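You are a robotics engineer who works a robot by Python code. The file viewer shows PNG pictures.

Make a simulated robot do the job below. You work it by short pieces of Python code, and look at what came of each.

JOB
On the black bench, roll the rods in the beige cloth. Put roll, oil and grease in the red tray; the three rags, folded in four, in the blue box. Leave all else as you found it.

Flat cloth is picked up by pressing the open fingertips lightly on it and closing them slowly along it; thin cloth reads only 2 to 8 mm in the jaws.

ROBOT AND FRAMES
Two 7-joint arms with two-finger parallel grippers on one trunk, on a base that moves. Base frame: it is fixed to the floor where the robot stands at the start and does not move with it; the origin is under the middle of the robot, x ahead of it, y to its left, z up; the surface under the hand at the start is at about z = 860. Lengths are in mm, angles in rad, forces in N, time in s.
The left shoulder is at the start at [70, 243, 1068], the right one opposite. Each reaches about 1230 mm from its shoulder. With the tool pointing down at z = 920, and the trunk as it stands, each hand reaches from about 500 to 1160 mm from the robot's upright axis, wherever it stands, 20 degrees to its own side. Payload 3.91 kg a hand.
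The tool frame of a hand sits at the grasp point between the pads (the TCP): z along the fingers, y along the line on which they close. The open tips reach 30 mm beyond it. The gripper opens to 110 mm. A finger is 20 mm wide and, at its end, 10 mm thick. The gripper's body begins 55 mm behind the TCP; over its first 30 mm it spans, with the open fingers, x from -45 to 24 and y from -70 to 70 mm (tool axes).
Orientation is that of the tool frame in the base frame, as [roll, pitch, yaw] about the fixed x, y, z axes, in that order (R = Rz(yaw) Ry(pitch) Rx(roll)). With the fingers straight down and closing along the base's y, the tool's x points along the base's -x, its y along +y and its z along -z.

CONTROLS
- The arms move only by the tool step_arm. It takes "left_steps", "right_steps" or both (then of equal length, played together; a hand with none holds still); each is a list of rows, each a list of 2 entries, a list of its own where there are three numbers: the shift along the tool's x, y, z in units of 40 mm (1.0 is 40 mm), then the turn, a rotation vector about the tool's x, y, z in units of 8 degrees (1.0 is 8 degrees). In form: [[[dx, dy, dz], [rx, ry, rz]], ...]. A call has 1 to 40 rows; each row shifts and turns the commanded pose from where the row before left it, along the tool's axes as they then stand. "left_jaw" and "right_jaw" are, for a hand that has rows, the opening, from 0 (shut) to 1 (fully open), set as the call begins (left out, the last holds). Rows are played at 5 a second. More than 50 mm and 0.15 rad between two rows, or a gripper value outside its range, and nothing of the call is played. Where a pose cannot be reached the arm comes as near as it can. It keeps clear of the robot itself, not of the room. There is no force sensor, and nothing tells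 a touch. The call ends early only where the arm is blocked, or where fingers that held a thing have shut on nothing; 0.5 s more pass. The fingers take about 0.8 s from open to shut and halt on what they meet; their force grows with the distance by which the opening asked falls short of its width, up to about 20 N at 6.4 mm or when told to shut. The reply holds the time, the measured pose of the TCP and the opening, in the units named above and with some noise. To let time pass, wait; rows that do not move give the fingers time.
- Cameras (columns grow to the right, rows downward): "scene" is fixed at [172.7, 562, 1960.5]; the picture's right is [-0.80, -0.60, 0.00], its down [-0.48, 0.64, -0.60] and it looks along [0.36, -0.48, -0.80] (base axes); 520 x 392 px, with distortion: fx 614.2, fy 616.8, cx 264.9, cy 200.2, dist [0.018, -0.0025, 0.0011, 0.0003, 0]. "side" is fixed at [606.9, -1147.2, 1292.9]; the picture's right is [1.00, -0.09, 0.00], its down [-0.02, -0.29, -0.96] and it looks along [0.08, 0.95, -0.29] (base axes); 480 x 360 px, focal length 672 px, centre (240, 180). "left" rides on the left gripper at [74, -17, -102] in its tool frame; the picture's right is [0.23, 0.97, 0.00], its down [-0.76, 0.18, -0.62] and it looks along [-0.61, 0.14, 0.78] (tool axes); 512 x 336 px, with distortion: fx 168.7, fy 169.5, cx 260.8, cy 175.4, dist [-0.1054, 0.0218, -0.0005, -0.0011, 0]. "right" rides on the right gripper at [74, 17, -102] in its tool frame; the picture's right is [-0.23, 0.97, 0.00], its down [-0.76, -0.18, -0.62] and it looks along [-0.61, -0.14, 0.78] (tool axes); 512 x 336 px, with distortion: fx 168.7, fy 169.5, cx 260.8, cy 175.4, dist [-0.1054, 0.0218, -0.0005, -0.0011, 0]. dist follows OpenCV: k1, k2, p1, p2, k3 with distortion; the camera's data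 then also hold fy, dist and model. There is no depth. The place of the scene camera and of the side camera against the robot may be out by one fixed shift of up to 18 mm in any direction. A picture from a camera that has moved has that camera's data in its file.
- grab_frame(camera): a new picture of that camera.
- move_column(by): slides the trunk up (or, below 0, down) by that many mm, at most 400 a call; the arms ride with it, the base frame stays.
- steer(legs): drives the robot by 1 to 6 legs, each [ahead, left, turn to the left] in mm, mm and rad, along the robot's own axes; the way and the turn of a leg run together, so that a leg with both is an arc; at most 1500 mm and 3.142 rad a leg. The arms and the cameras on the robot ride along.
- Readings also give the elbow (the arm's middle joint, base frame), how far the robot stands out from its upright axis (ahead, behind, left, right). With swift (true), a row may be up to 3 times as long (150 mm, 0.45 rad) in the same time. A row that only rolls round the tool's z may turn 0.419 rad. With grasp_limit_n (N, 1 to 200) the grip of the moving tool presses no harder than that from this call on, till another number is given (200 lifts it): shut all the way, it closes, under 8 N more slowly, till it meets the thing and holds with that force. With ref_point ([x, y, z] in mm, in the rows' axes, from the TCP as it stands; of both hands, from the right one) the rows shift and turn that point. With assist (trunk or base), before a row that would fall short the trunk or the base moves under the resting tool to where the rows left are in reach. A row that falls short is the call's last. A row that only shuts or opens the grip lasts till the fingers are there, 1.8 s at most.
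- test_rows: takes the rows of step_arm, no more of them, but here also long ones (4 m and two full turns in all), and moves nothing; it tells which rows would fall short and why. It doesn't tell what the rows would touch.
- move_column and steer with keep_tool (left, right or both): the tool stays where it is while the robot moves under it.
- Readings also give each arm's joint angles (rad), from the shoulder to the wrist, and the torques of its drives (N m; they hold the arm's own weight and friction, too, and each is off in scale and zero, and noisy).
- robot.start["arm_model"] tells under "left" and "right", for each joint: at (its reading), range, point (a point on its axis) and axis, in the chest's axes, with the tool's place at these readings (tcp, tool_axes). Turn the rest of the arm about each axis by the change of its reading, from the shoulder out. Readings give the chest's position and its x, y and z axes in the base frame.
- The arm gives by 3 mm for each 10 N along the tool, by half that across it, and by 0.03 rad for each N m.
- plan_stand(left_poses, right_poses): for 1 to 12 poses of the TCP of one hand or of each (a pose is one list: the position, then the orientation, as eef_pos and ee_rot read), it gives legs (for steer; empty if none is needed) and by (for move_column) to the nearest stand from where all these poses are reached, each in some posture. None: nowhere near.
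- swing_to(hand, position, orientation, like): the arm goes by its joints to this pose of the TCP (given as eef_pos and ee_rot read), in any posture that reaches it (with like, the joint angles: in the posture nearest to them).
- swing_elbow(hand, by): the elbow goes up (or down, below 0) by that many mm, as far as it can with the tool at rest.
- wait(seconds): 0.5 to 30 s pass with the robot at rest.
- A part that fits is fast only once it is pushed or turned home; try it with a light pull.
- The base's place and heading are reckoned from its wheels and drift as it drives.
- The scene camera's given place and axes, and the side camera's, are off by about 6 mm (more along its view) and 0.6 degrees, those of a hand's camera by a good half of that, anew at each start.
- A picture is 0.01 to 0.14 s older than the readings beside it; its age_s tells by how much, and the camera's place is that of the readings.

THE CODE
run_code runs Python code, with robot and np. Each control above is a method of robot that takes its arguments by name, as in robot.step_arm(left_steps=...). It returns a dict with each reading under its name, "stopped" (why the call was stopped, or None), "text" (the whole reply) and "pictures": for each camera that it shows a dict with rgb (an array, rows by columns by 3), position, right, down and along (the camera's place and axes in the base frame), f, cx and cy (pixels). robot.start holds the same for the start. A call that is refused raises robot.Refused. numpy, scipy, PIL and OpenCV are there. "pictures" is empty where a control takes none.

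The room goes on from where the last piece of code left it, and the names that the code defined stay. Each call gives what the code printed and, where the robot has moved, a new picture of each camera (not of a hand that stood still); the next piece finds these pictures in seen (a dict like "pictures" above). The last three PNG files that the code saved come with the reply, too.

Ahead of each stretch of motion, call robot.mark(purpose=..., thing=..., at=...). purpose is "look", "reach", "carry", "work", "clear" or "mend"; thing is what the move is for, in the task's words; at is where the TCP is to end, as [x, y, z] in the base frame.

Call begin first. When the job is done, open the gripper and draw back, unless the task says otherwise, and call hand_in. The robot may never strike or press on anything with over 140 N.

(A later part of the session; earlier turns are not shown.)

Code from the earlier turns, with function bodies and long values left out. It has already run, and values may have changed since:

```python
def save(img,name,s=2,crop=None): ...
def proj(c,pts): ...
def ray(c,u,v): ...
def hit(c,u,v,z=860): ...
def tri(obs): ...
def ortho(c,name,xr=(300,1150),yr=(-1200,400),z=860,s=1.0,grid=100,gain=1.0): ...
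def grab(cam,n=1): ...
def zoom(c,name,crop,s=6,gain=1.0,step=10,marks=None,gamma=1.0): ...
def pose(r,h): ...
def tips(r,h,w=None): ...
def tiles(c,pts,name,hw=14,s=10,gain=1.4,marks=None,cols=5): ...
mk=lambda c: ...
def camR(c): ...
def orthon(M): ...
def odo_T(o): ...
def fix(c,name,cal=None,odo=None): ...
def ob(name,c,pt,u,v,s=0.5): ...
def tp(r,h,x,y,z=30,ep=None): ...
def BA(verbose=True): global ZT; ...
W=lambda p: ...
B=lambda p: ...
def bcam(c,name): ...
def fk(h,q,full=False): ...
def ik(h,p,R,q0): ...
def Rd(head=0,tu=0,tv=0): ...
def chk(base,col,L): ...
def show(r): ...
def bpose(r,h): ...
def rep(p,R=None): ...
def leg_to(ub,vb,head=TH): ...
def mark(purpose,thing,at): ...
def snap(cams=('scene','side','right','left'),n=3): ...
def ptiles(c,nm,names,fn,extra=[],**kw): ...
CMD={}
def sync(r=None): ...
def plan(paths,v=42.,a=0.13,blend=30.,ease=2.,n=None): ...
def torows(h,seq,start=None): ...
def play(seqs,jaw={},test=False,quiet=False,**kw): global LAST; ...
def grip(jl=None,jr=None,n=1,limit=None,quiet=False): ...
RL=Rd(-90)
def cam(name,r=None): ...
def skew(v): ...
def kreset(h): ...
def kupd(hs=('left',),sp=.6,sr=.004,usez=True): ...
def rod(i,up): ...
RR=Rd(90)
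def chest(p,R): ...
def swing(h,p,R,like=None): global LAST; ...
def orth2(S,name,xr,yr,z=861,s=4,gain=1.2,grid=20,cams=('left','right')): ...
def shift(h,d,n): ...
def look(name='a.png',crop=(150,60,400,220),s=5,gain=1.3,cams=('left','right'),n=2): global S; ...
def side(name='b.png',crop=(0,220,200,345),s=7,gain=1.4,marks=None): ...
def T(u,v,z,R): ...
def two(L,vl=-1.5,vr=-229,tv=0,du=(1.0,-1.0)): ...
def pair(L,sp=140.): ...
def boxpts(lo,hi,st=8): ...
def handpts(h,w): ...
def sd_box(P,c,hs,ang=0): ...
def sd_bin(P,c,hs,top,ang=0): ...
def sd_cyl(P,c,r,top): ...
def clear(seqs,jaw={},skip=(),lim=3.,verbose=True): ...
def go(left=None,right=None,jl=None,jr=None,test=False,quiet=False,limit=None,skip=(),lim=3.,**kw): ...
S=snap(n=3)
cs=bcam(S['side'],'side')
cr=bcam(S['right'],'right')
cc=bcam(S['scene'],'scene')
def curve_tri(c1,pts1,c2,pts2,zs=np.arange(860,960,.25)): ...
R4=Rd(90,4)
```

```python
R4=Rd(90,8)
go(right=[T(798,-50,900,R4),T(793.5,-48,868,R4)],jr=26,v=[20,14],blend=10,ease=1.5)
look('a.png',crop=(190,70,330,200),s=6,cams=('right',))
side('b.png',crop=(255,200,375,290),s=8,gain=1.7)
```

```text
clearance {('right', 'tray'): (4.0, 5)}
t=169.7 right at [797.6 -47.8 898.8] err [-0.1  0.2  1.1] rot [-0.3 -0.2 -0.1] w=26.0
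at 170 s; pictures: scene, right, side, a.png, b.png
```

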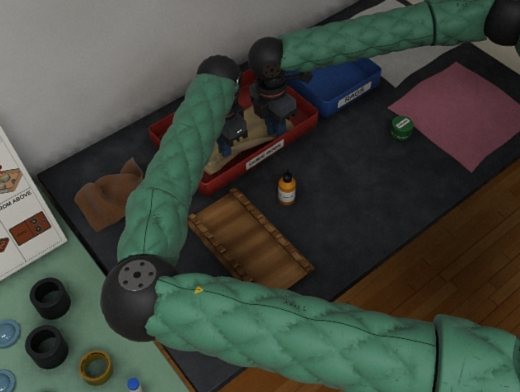

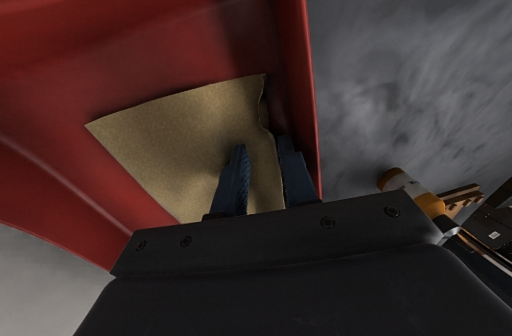

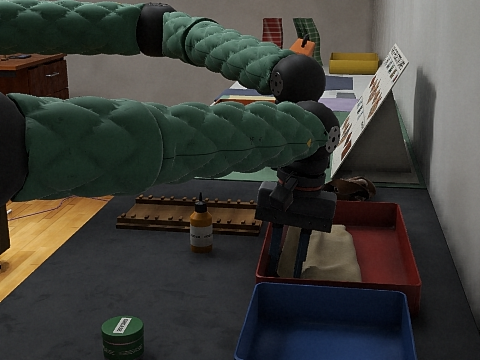

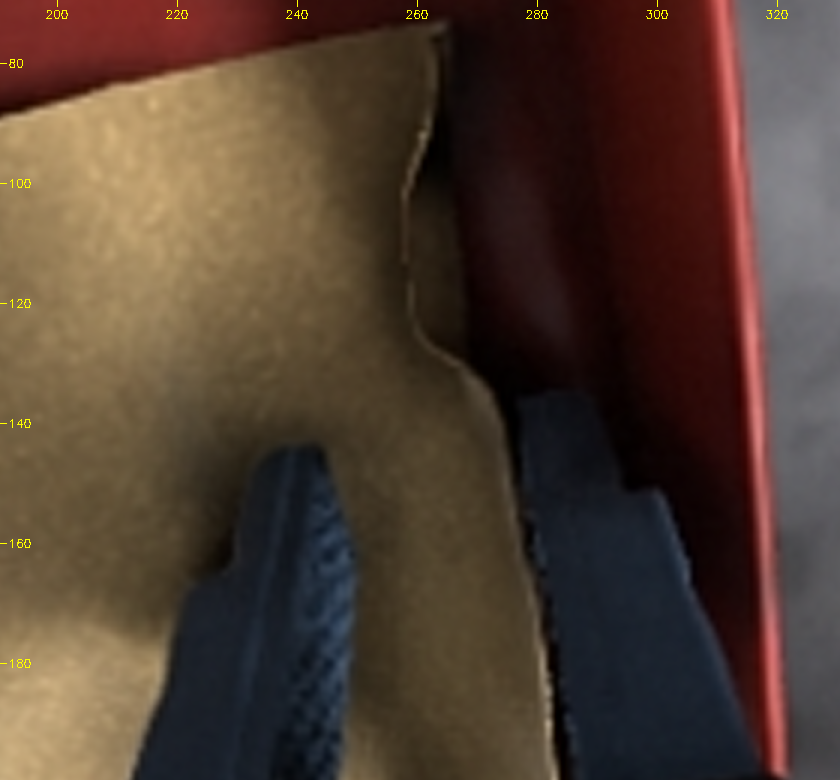

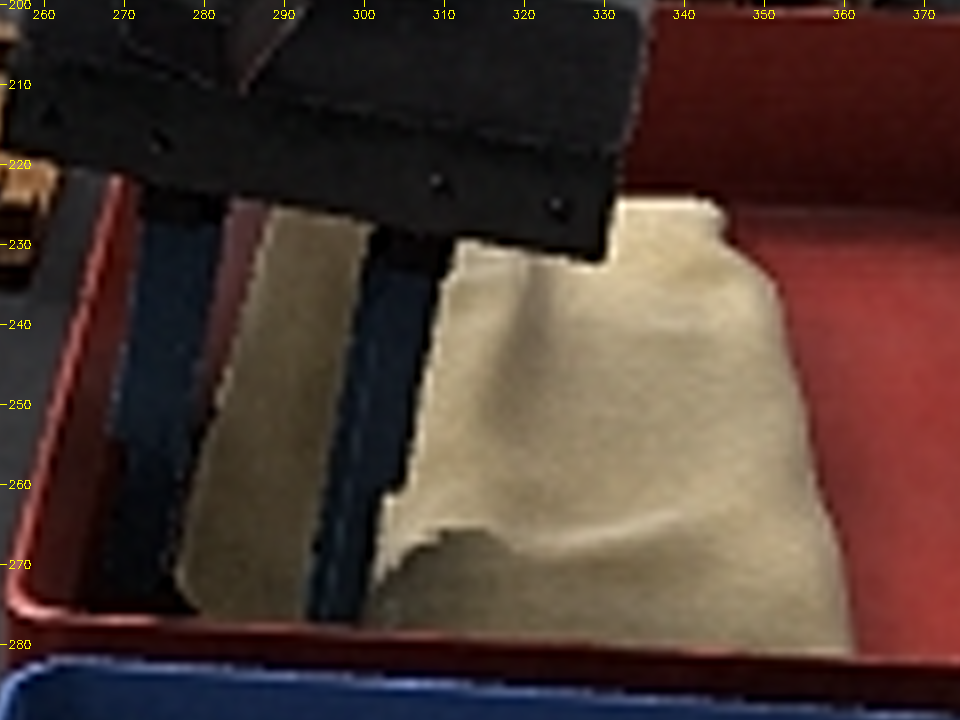

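```python
play({'right':shift('right',(8,0,0),6)+[ (CMD['right'][0]+[8,0,0],CMD['right'][1])]*1},{'right':0},grasp_limit_n=7)
r=grip(jr=0,limit=200)
if r['right_gripper_width']>0.8:
    mark('work','beige cloth',(812,-48,950))
    go(left=[T(800,97,922,RL)],right=[T(812,-48,922,RR)],v=14,ease=1.5)
look('a.png',crop=(170,40,400,220),s=4)
side('b.png',crop=(255,180,385,290),s=8,gain=1.7)
```

```text
t=171.5 right at [805.9 -48.2 898. ] err [ 0.2 -0.2  0.3] rot [ 0.  -0.   0.2] w=1.8
t=171.9 right at [805.9 -48.3 897.9] err [ 0.3 -0.3  0.2] rot [ 0.  -0.   0.2] w=1.8
clearance {}
t=173.5 left at [799.5  97.4 951.5] err [-0.5  0.4 -0.5] rot [ 0.1  0.1 -0.1] w=1.5
t=173.5 right at [812.1 -48.4 952. ] err [ 0.1 -0.4 -0. ] rot [-0.   0.1  0.2] w=1.8
at 174 s; pictures: scene, right, left, side, a.png, b.png
```

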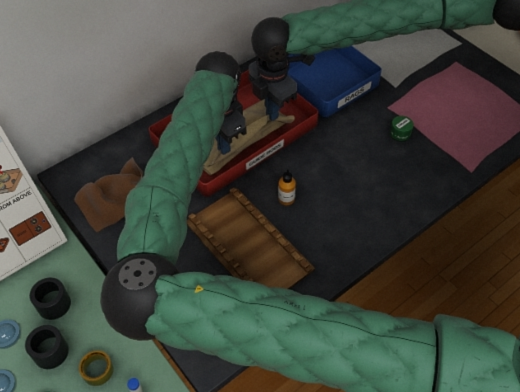

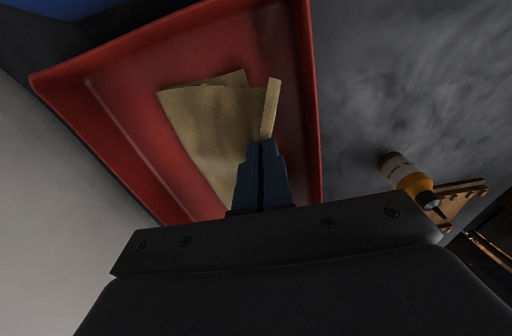

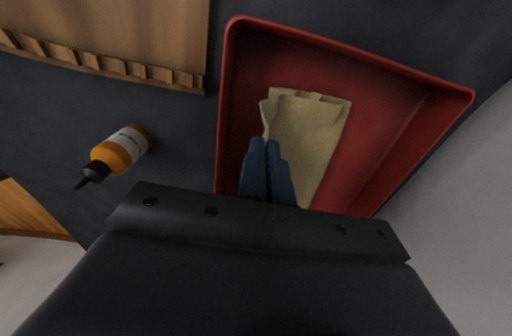

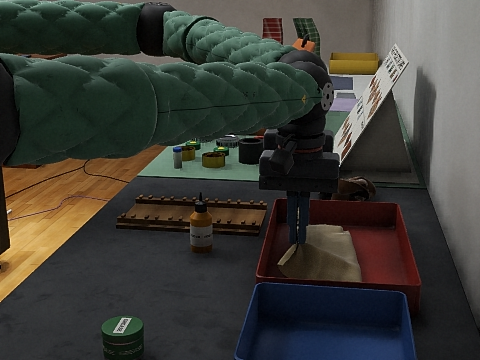

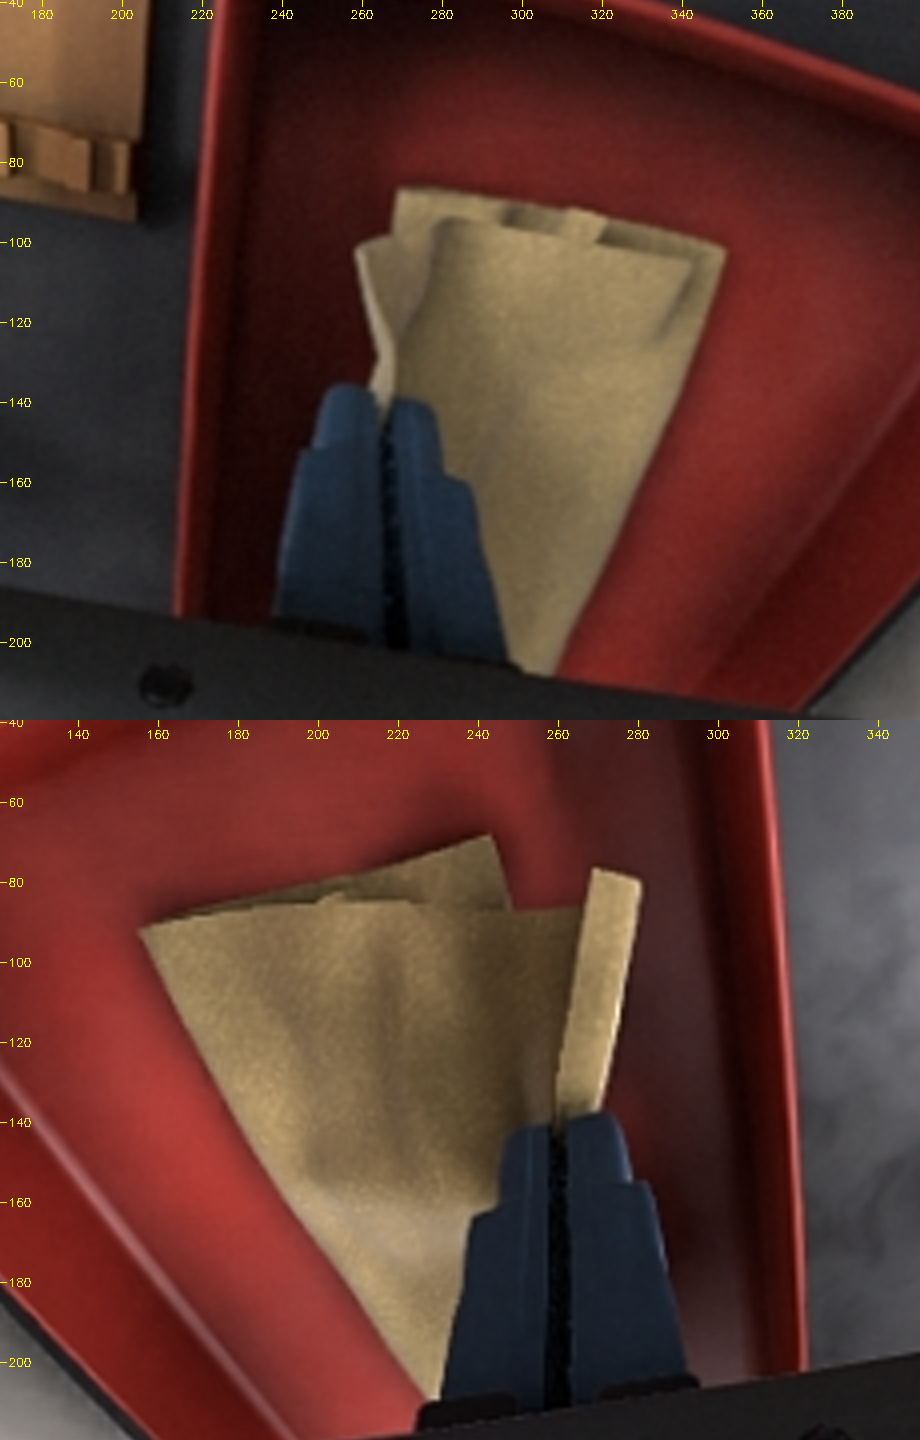

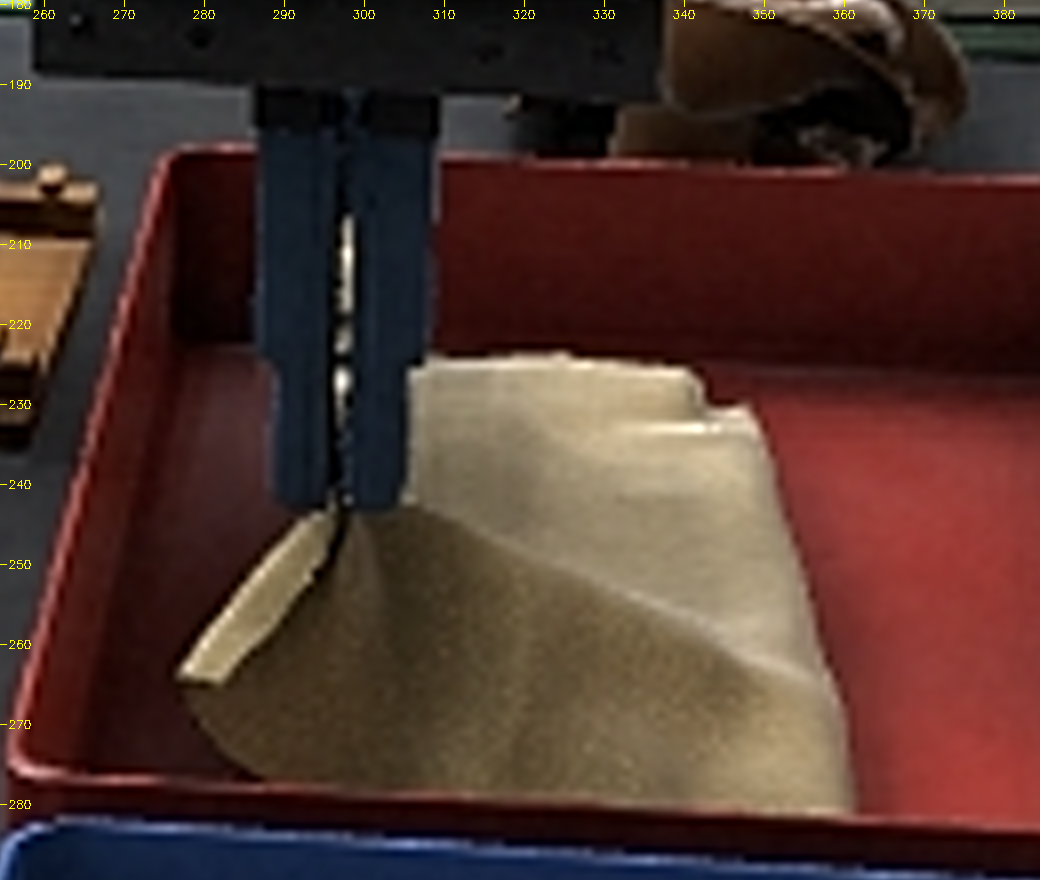

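```python
orth2(S,'a.png',(760,960),(-170,200),z=870,s=3.4)
```

```text
at 174 s; pictures: a.png
```

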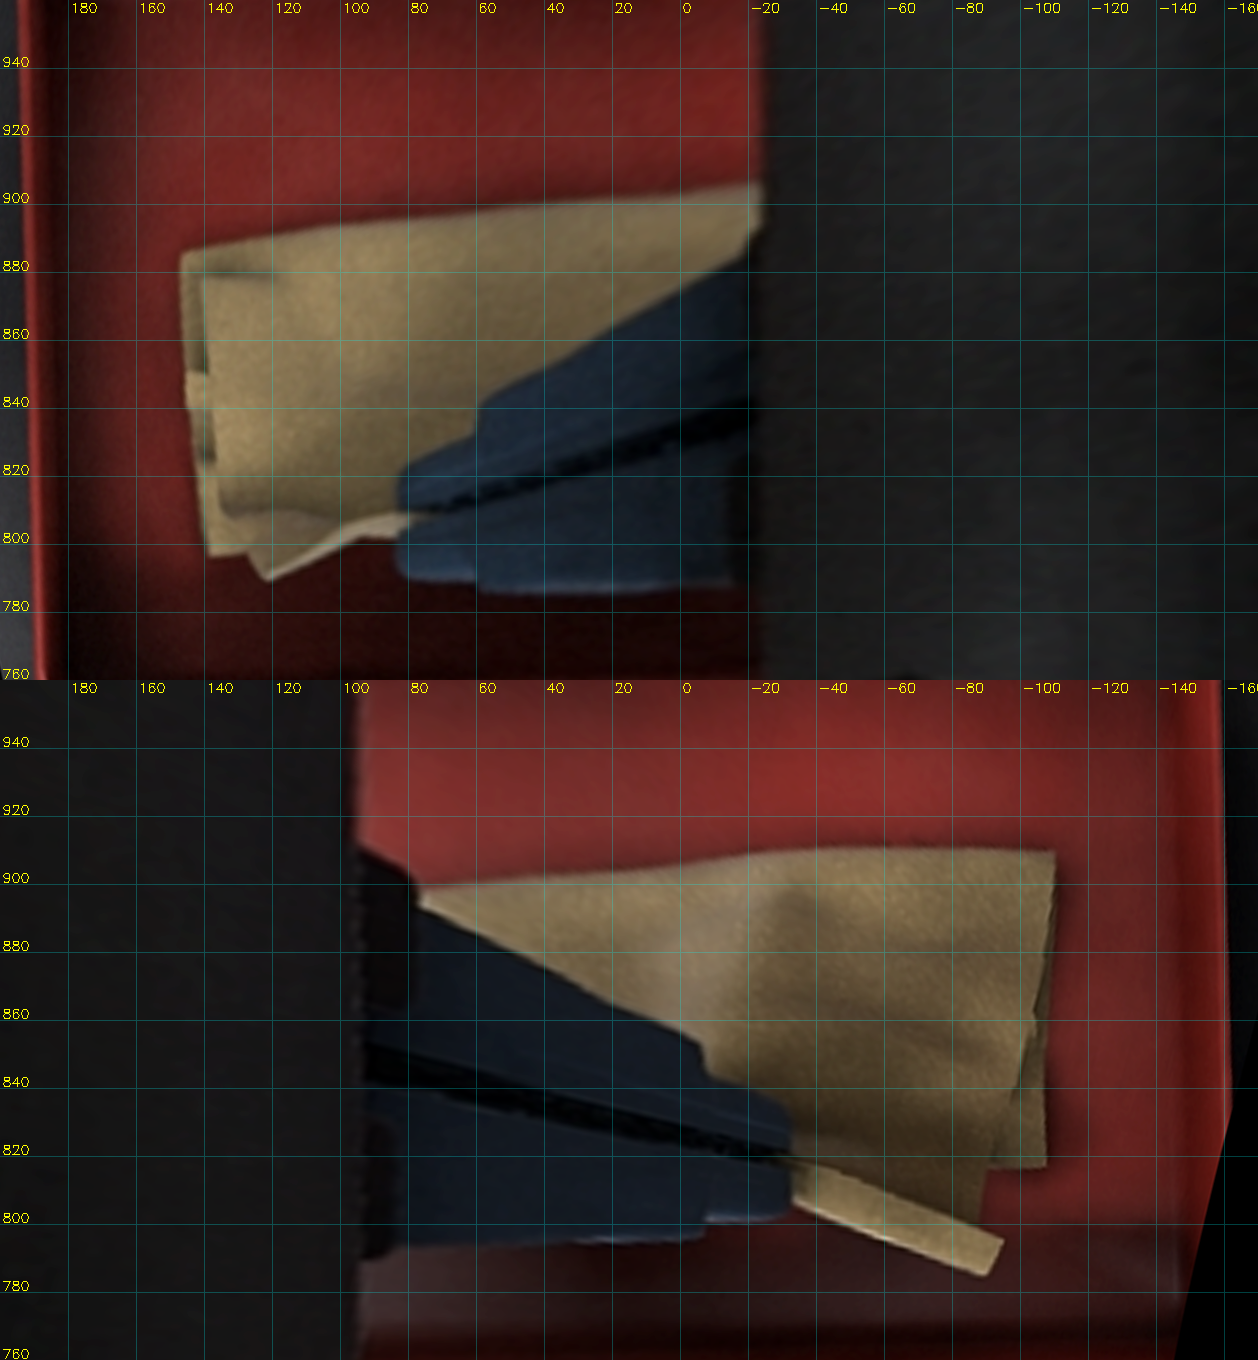

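```python
mark('work','beige cloth',(786,97,978))
go(left=[T(786,97,948,RL)],right=[T(799,-48,948,RR)],v=5,ease=1.5)
look('a.png',crop=(200,60,380,200),s=5)
side('b.png',crop=(255,170,385,290),s=8,gain=1.7)
orth2(S,'c.png',(760,940),(-170,200),z=870,s=3.4)
```

```text
clearance {}
t=176.1 left at [786.   97.5 977.3] err [-0.   0.5 -0.7] rot [ 0.1  0.1 -0. ] w=1.5
t=176.1 right at [799.4 -48.4 977.1] err [ 0.4 -0.4 -0.9] rot [-0.   0.1  0.2] w=1.8
at 178 s; pictures: scene, right, left, side, a.png, b.png, c.png
```

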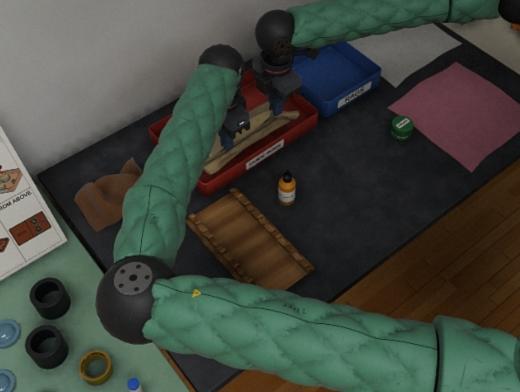

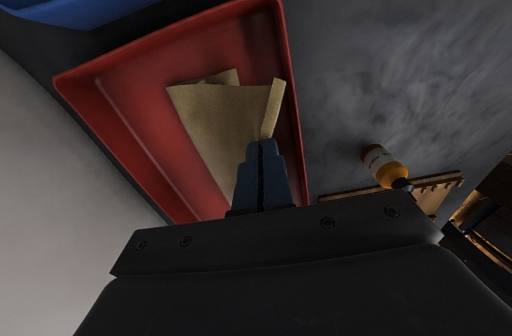

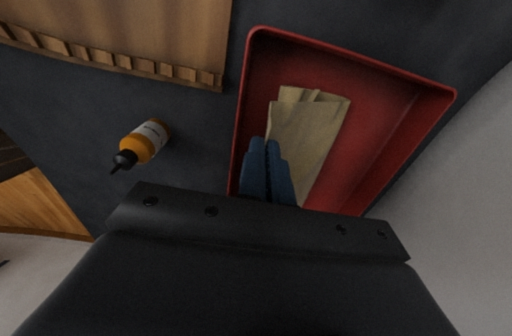

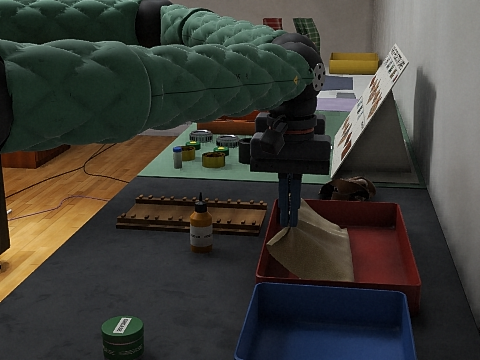

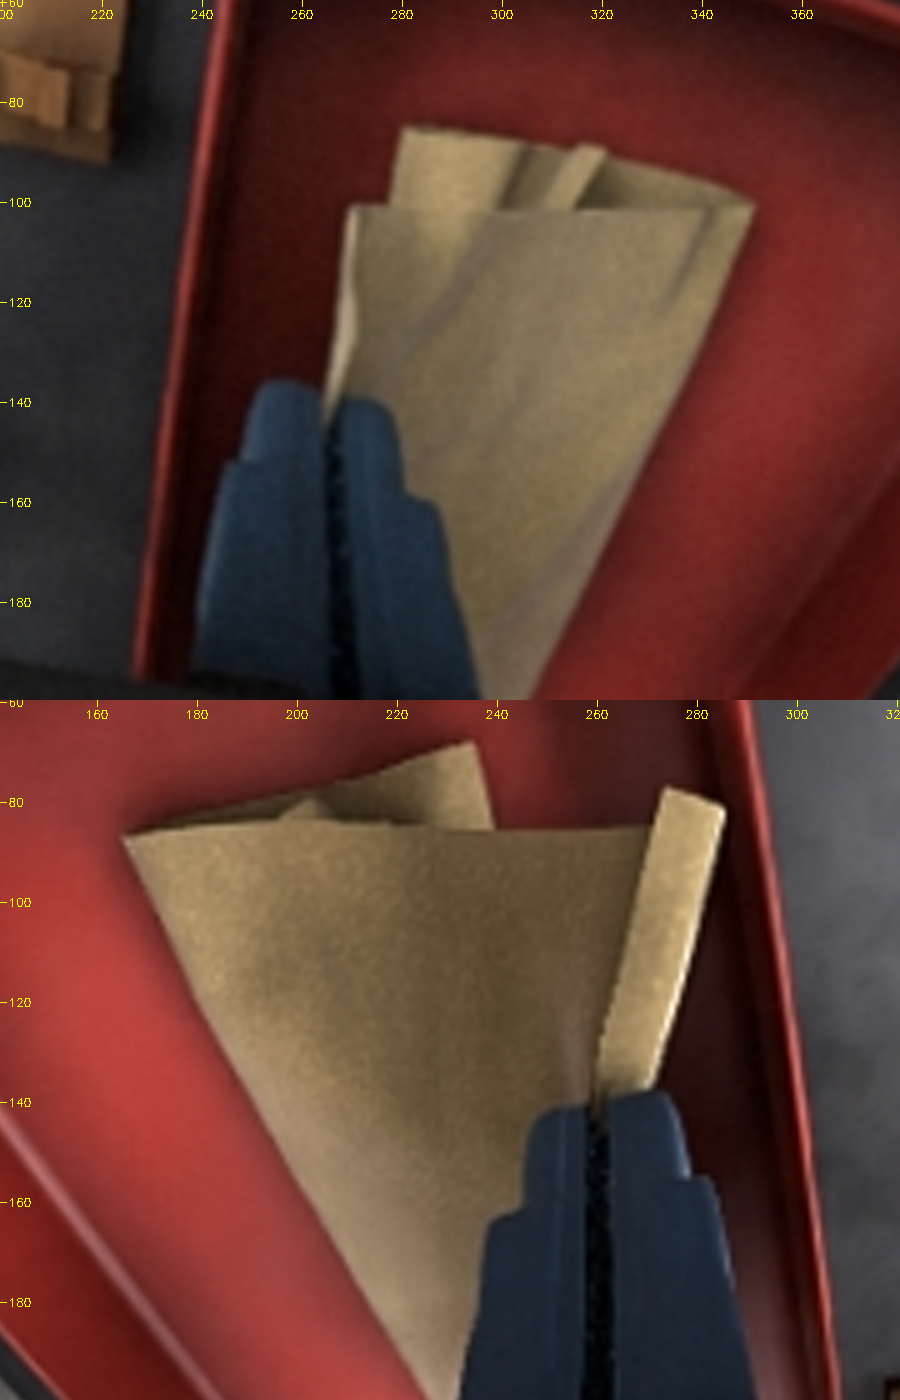

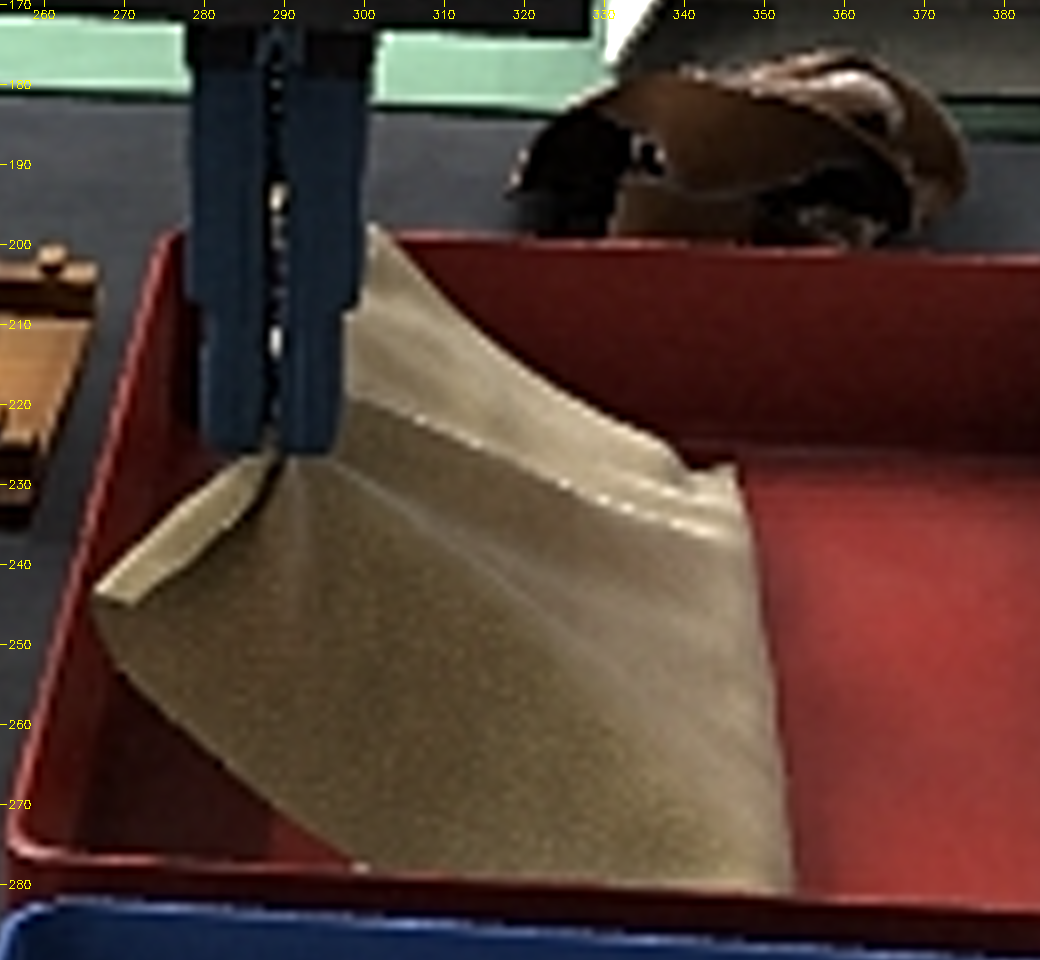

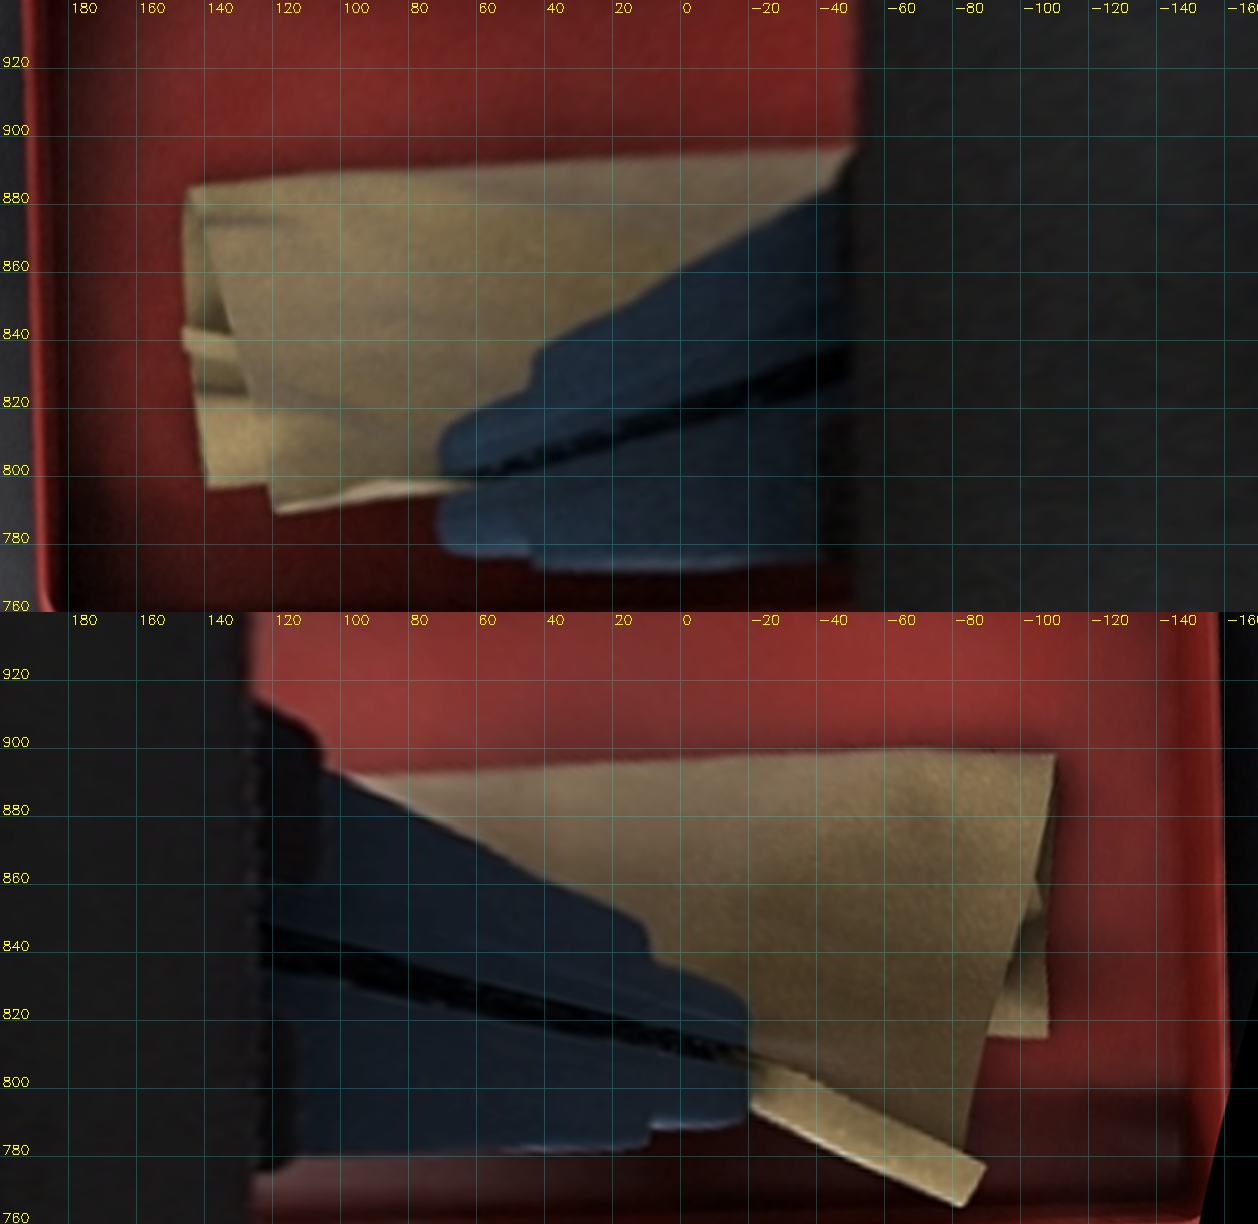

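```python
mark('work','beige cloth',(767,97,992))
go(left=[T(767,97,962,RL)],right=[T(784,-48,960,RR)],v=5,ease=1.5)
look('a.png',crop=(200,60,380,200),s=5)
side('b.png',crop=(245,160,385,290),s=7,gain=1.7)
orth2(S,'c.png',(760,940),(-170,200),z=870,s=3.4)
```

```text
clearance {}
t=179.6 left at [766.6  97.3 991.8] err [-0.4  0.3 -0.2] rot [ 0.1  0.1 -0. ] w=1.5
t=179.6 right at [783.9 -48.2 989.6] err [-0.1 -0.2 -0.4] rot [-0.   0.1  0.2] w=1.8
at 180 s; pictures: scene, right, left, side, a.png, b.png, c.png
```

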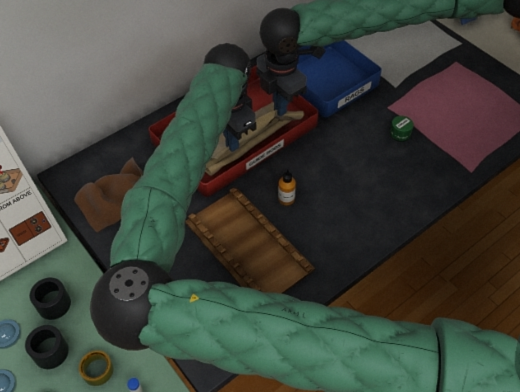

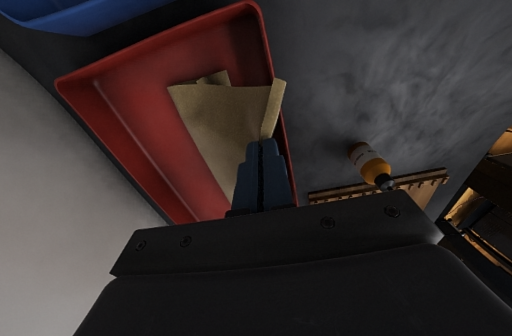

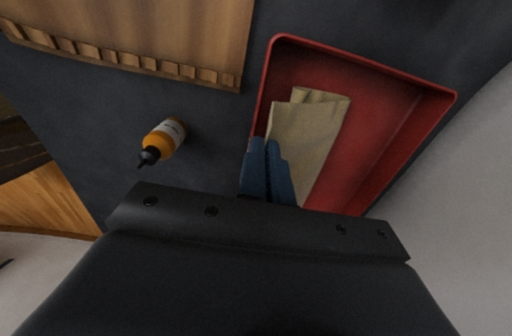

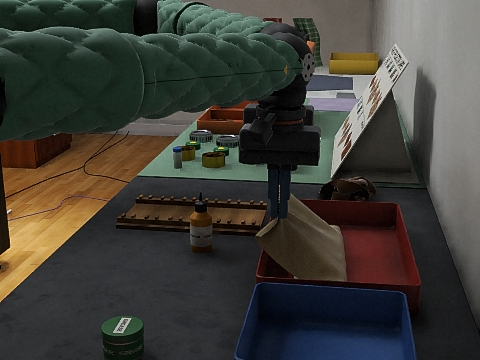

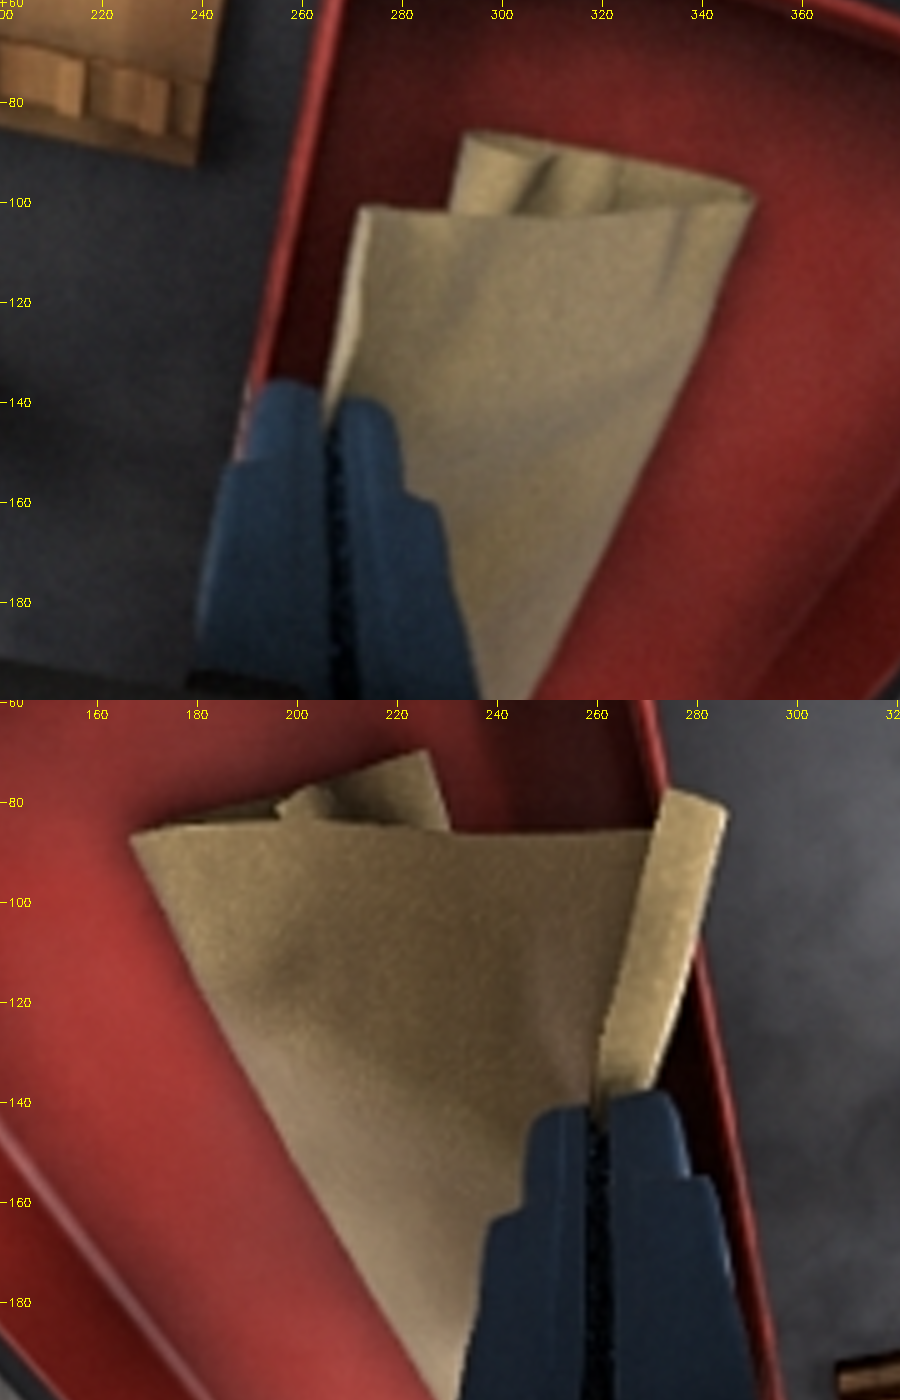

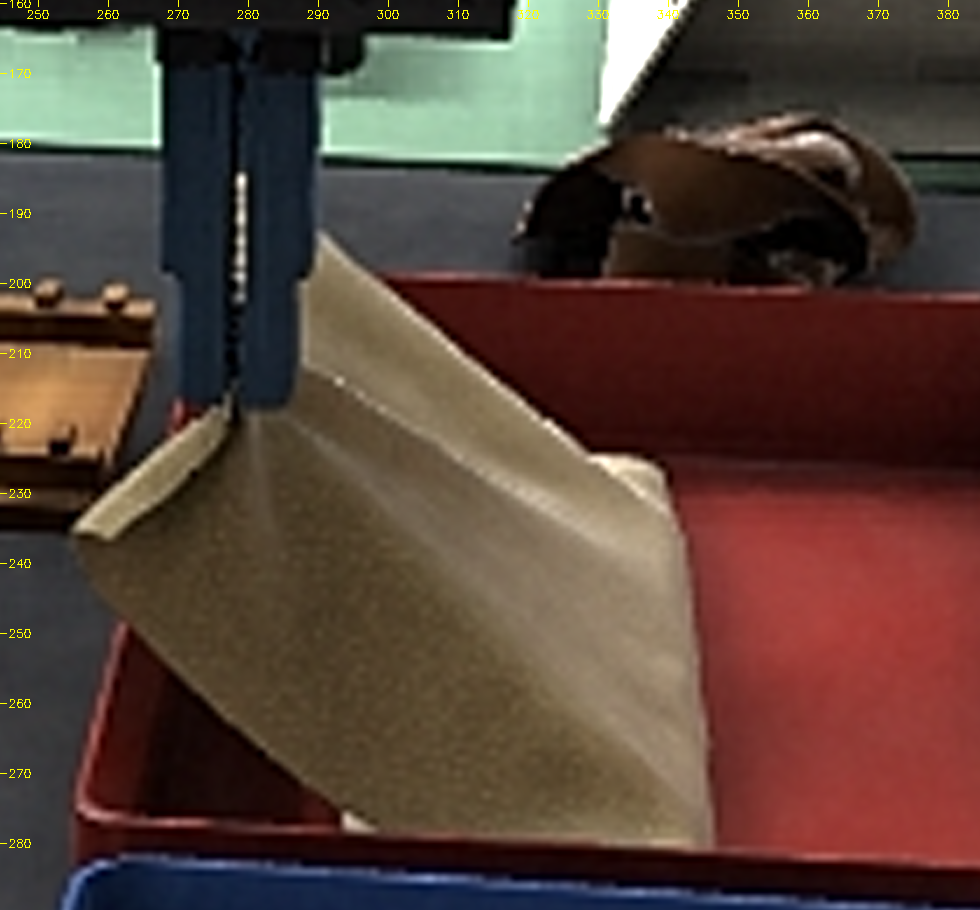

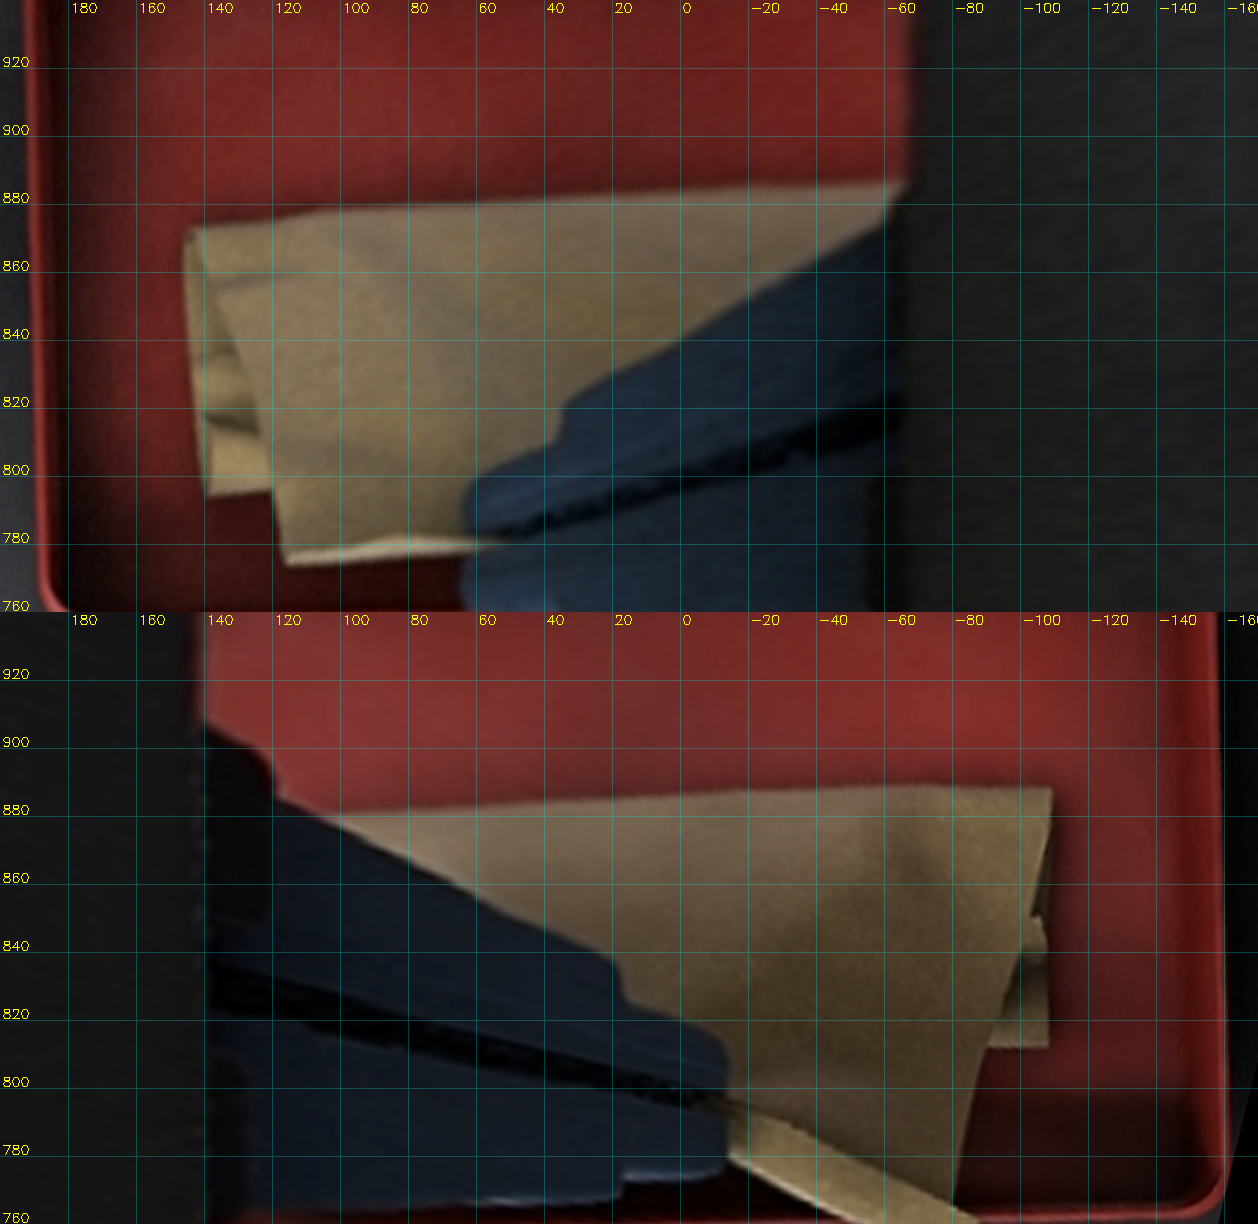

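```python
kupd(('left','right'))
mark('work','beige cloth',(754,97,950))
go(left=[T(758,97,940,RL),T(754,97,919,RL)],right=[T(772,-48,940,RR),T(765,-48,919,RR)],v=14,ease=1.5)
grip(14,14,n=1,quiet=True)
mark('reach','roll',(814,92,908))
go(left=[T(754,97,945,RL),T(790,94,945,RL)],right=[T(765,-48,945,RR),T(800,-48,945,RR)],v=22,blend=14,ease=1)
look('a.png',crop=(180,50,380,200),s=4.5)
side('b.png',crop=(235,160,385,290),s=7,gain=1.7)
orth2(S,'c.png',(720,920),(-170,200),z=875,s=3.2)
```

```text
clearance {('left', 'tray'): (10.0, 4), ('right', 'tray'): (10.0, 4)}
t=181.3 left at [753.1  97.5 948.4] err [-0.9  0.5 -0.6] rot [ 0.1  0.1 -0. ] w=1.5
t=181.3 right at [764.9 -48.3 949.1] err [-0.1 -0.3  0.1] rot [-0.   0.1  0.2] w=1.8
clearance {('left', 'tray'): (14.8, 0), ('right', 'tray'): (15.0, 0)}
t=183.4 left at [789.2  94.3 974.8] err [-0.8  0.3 -0.2] rot [ 0.1  0.2 -0. ] w=13.5
t=183.4 right at [800.3 -48.5 975.8] err [ 0.3 -0.5  0.8] rot [-0.   0.2  0.2] w=13.8
at 183 s; pictures: scene, right, left, side, a.png, b.png, c.png
```

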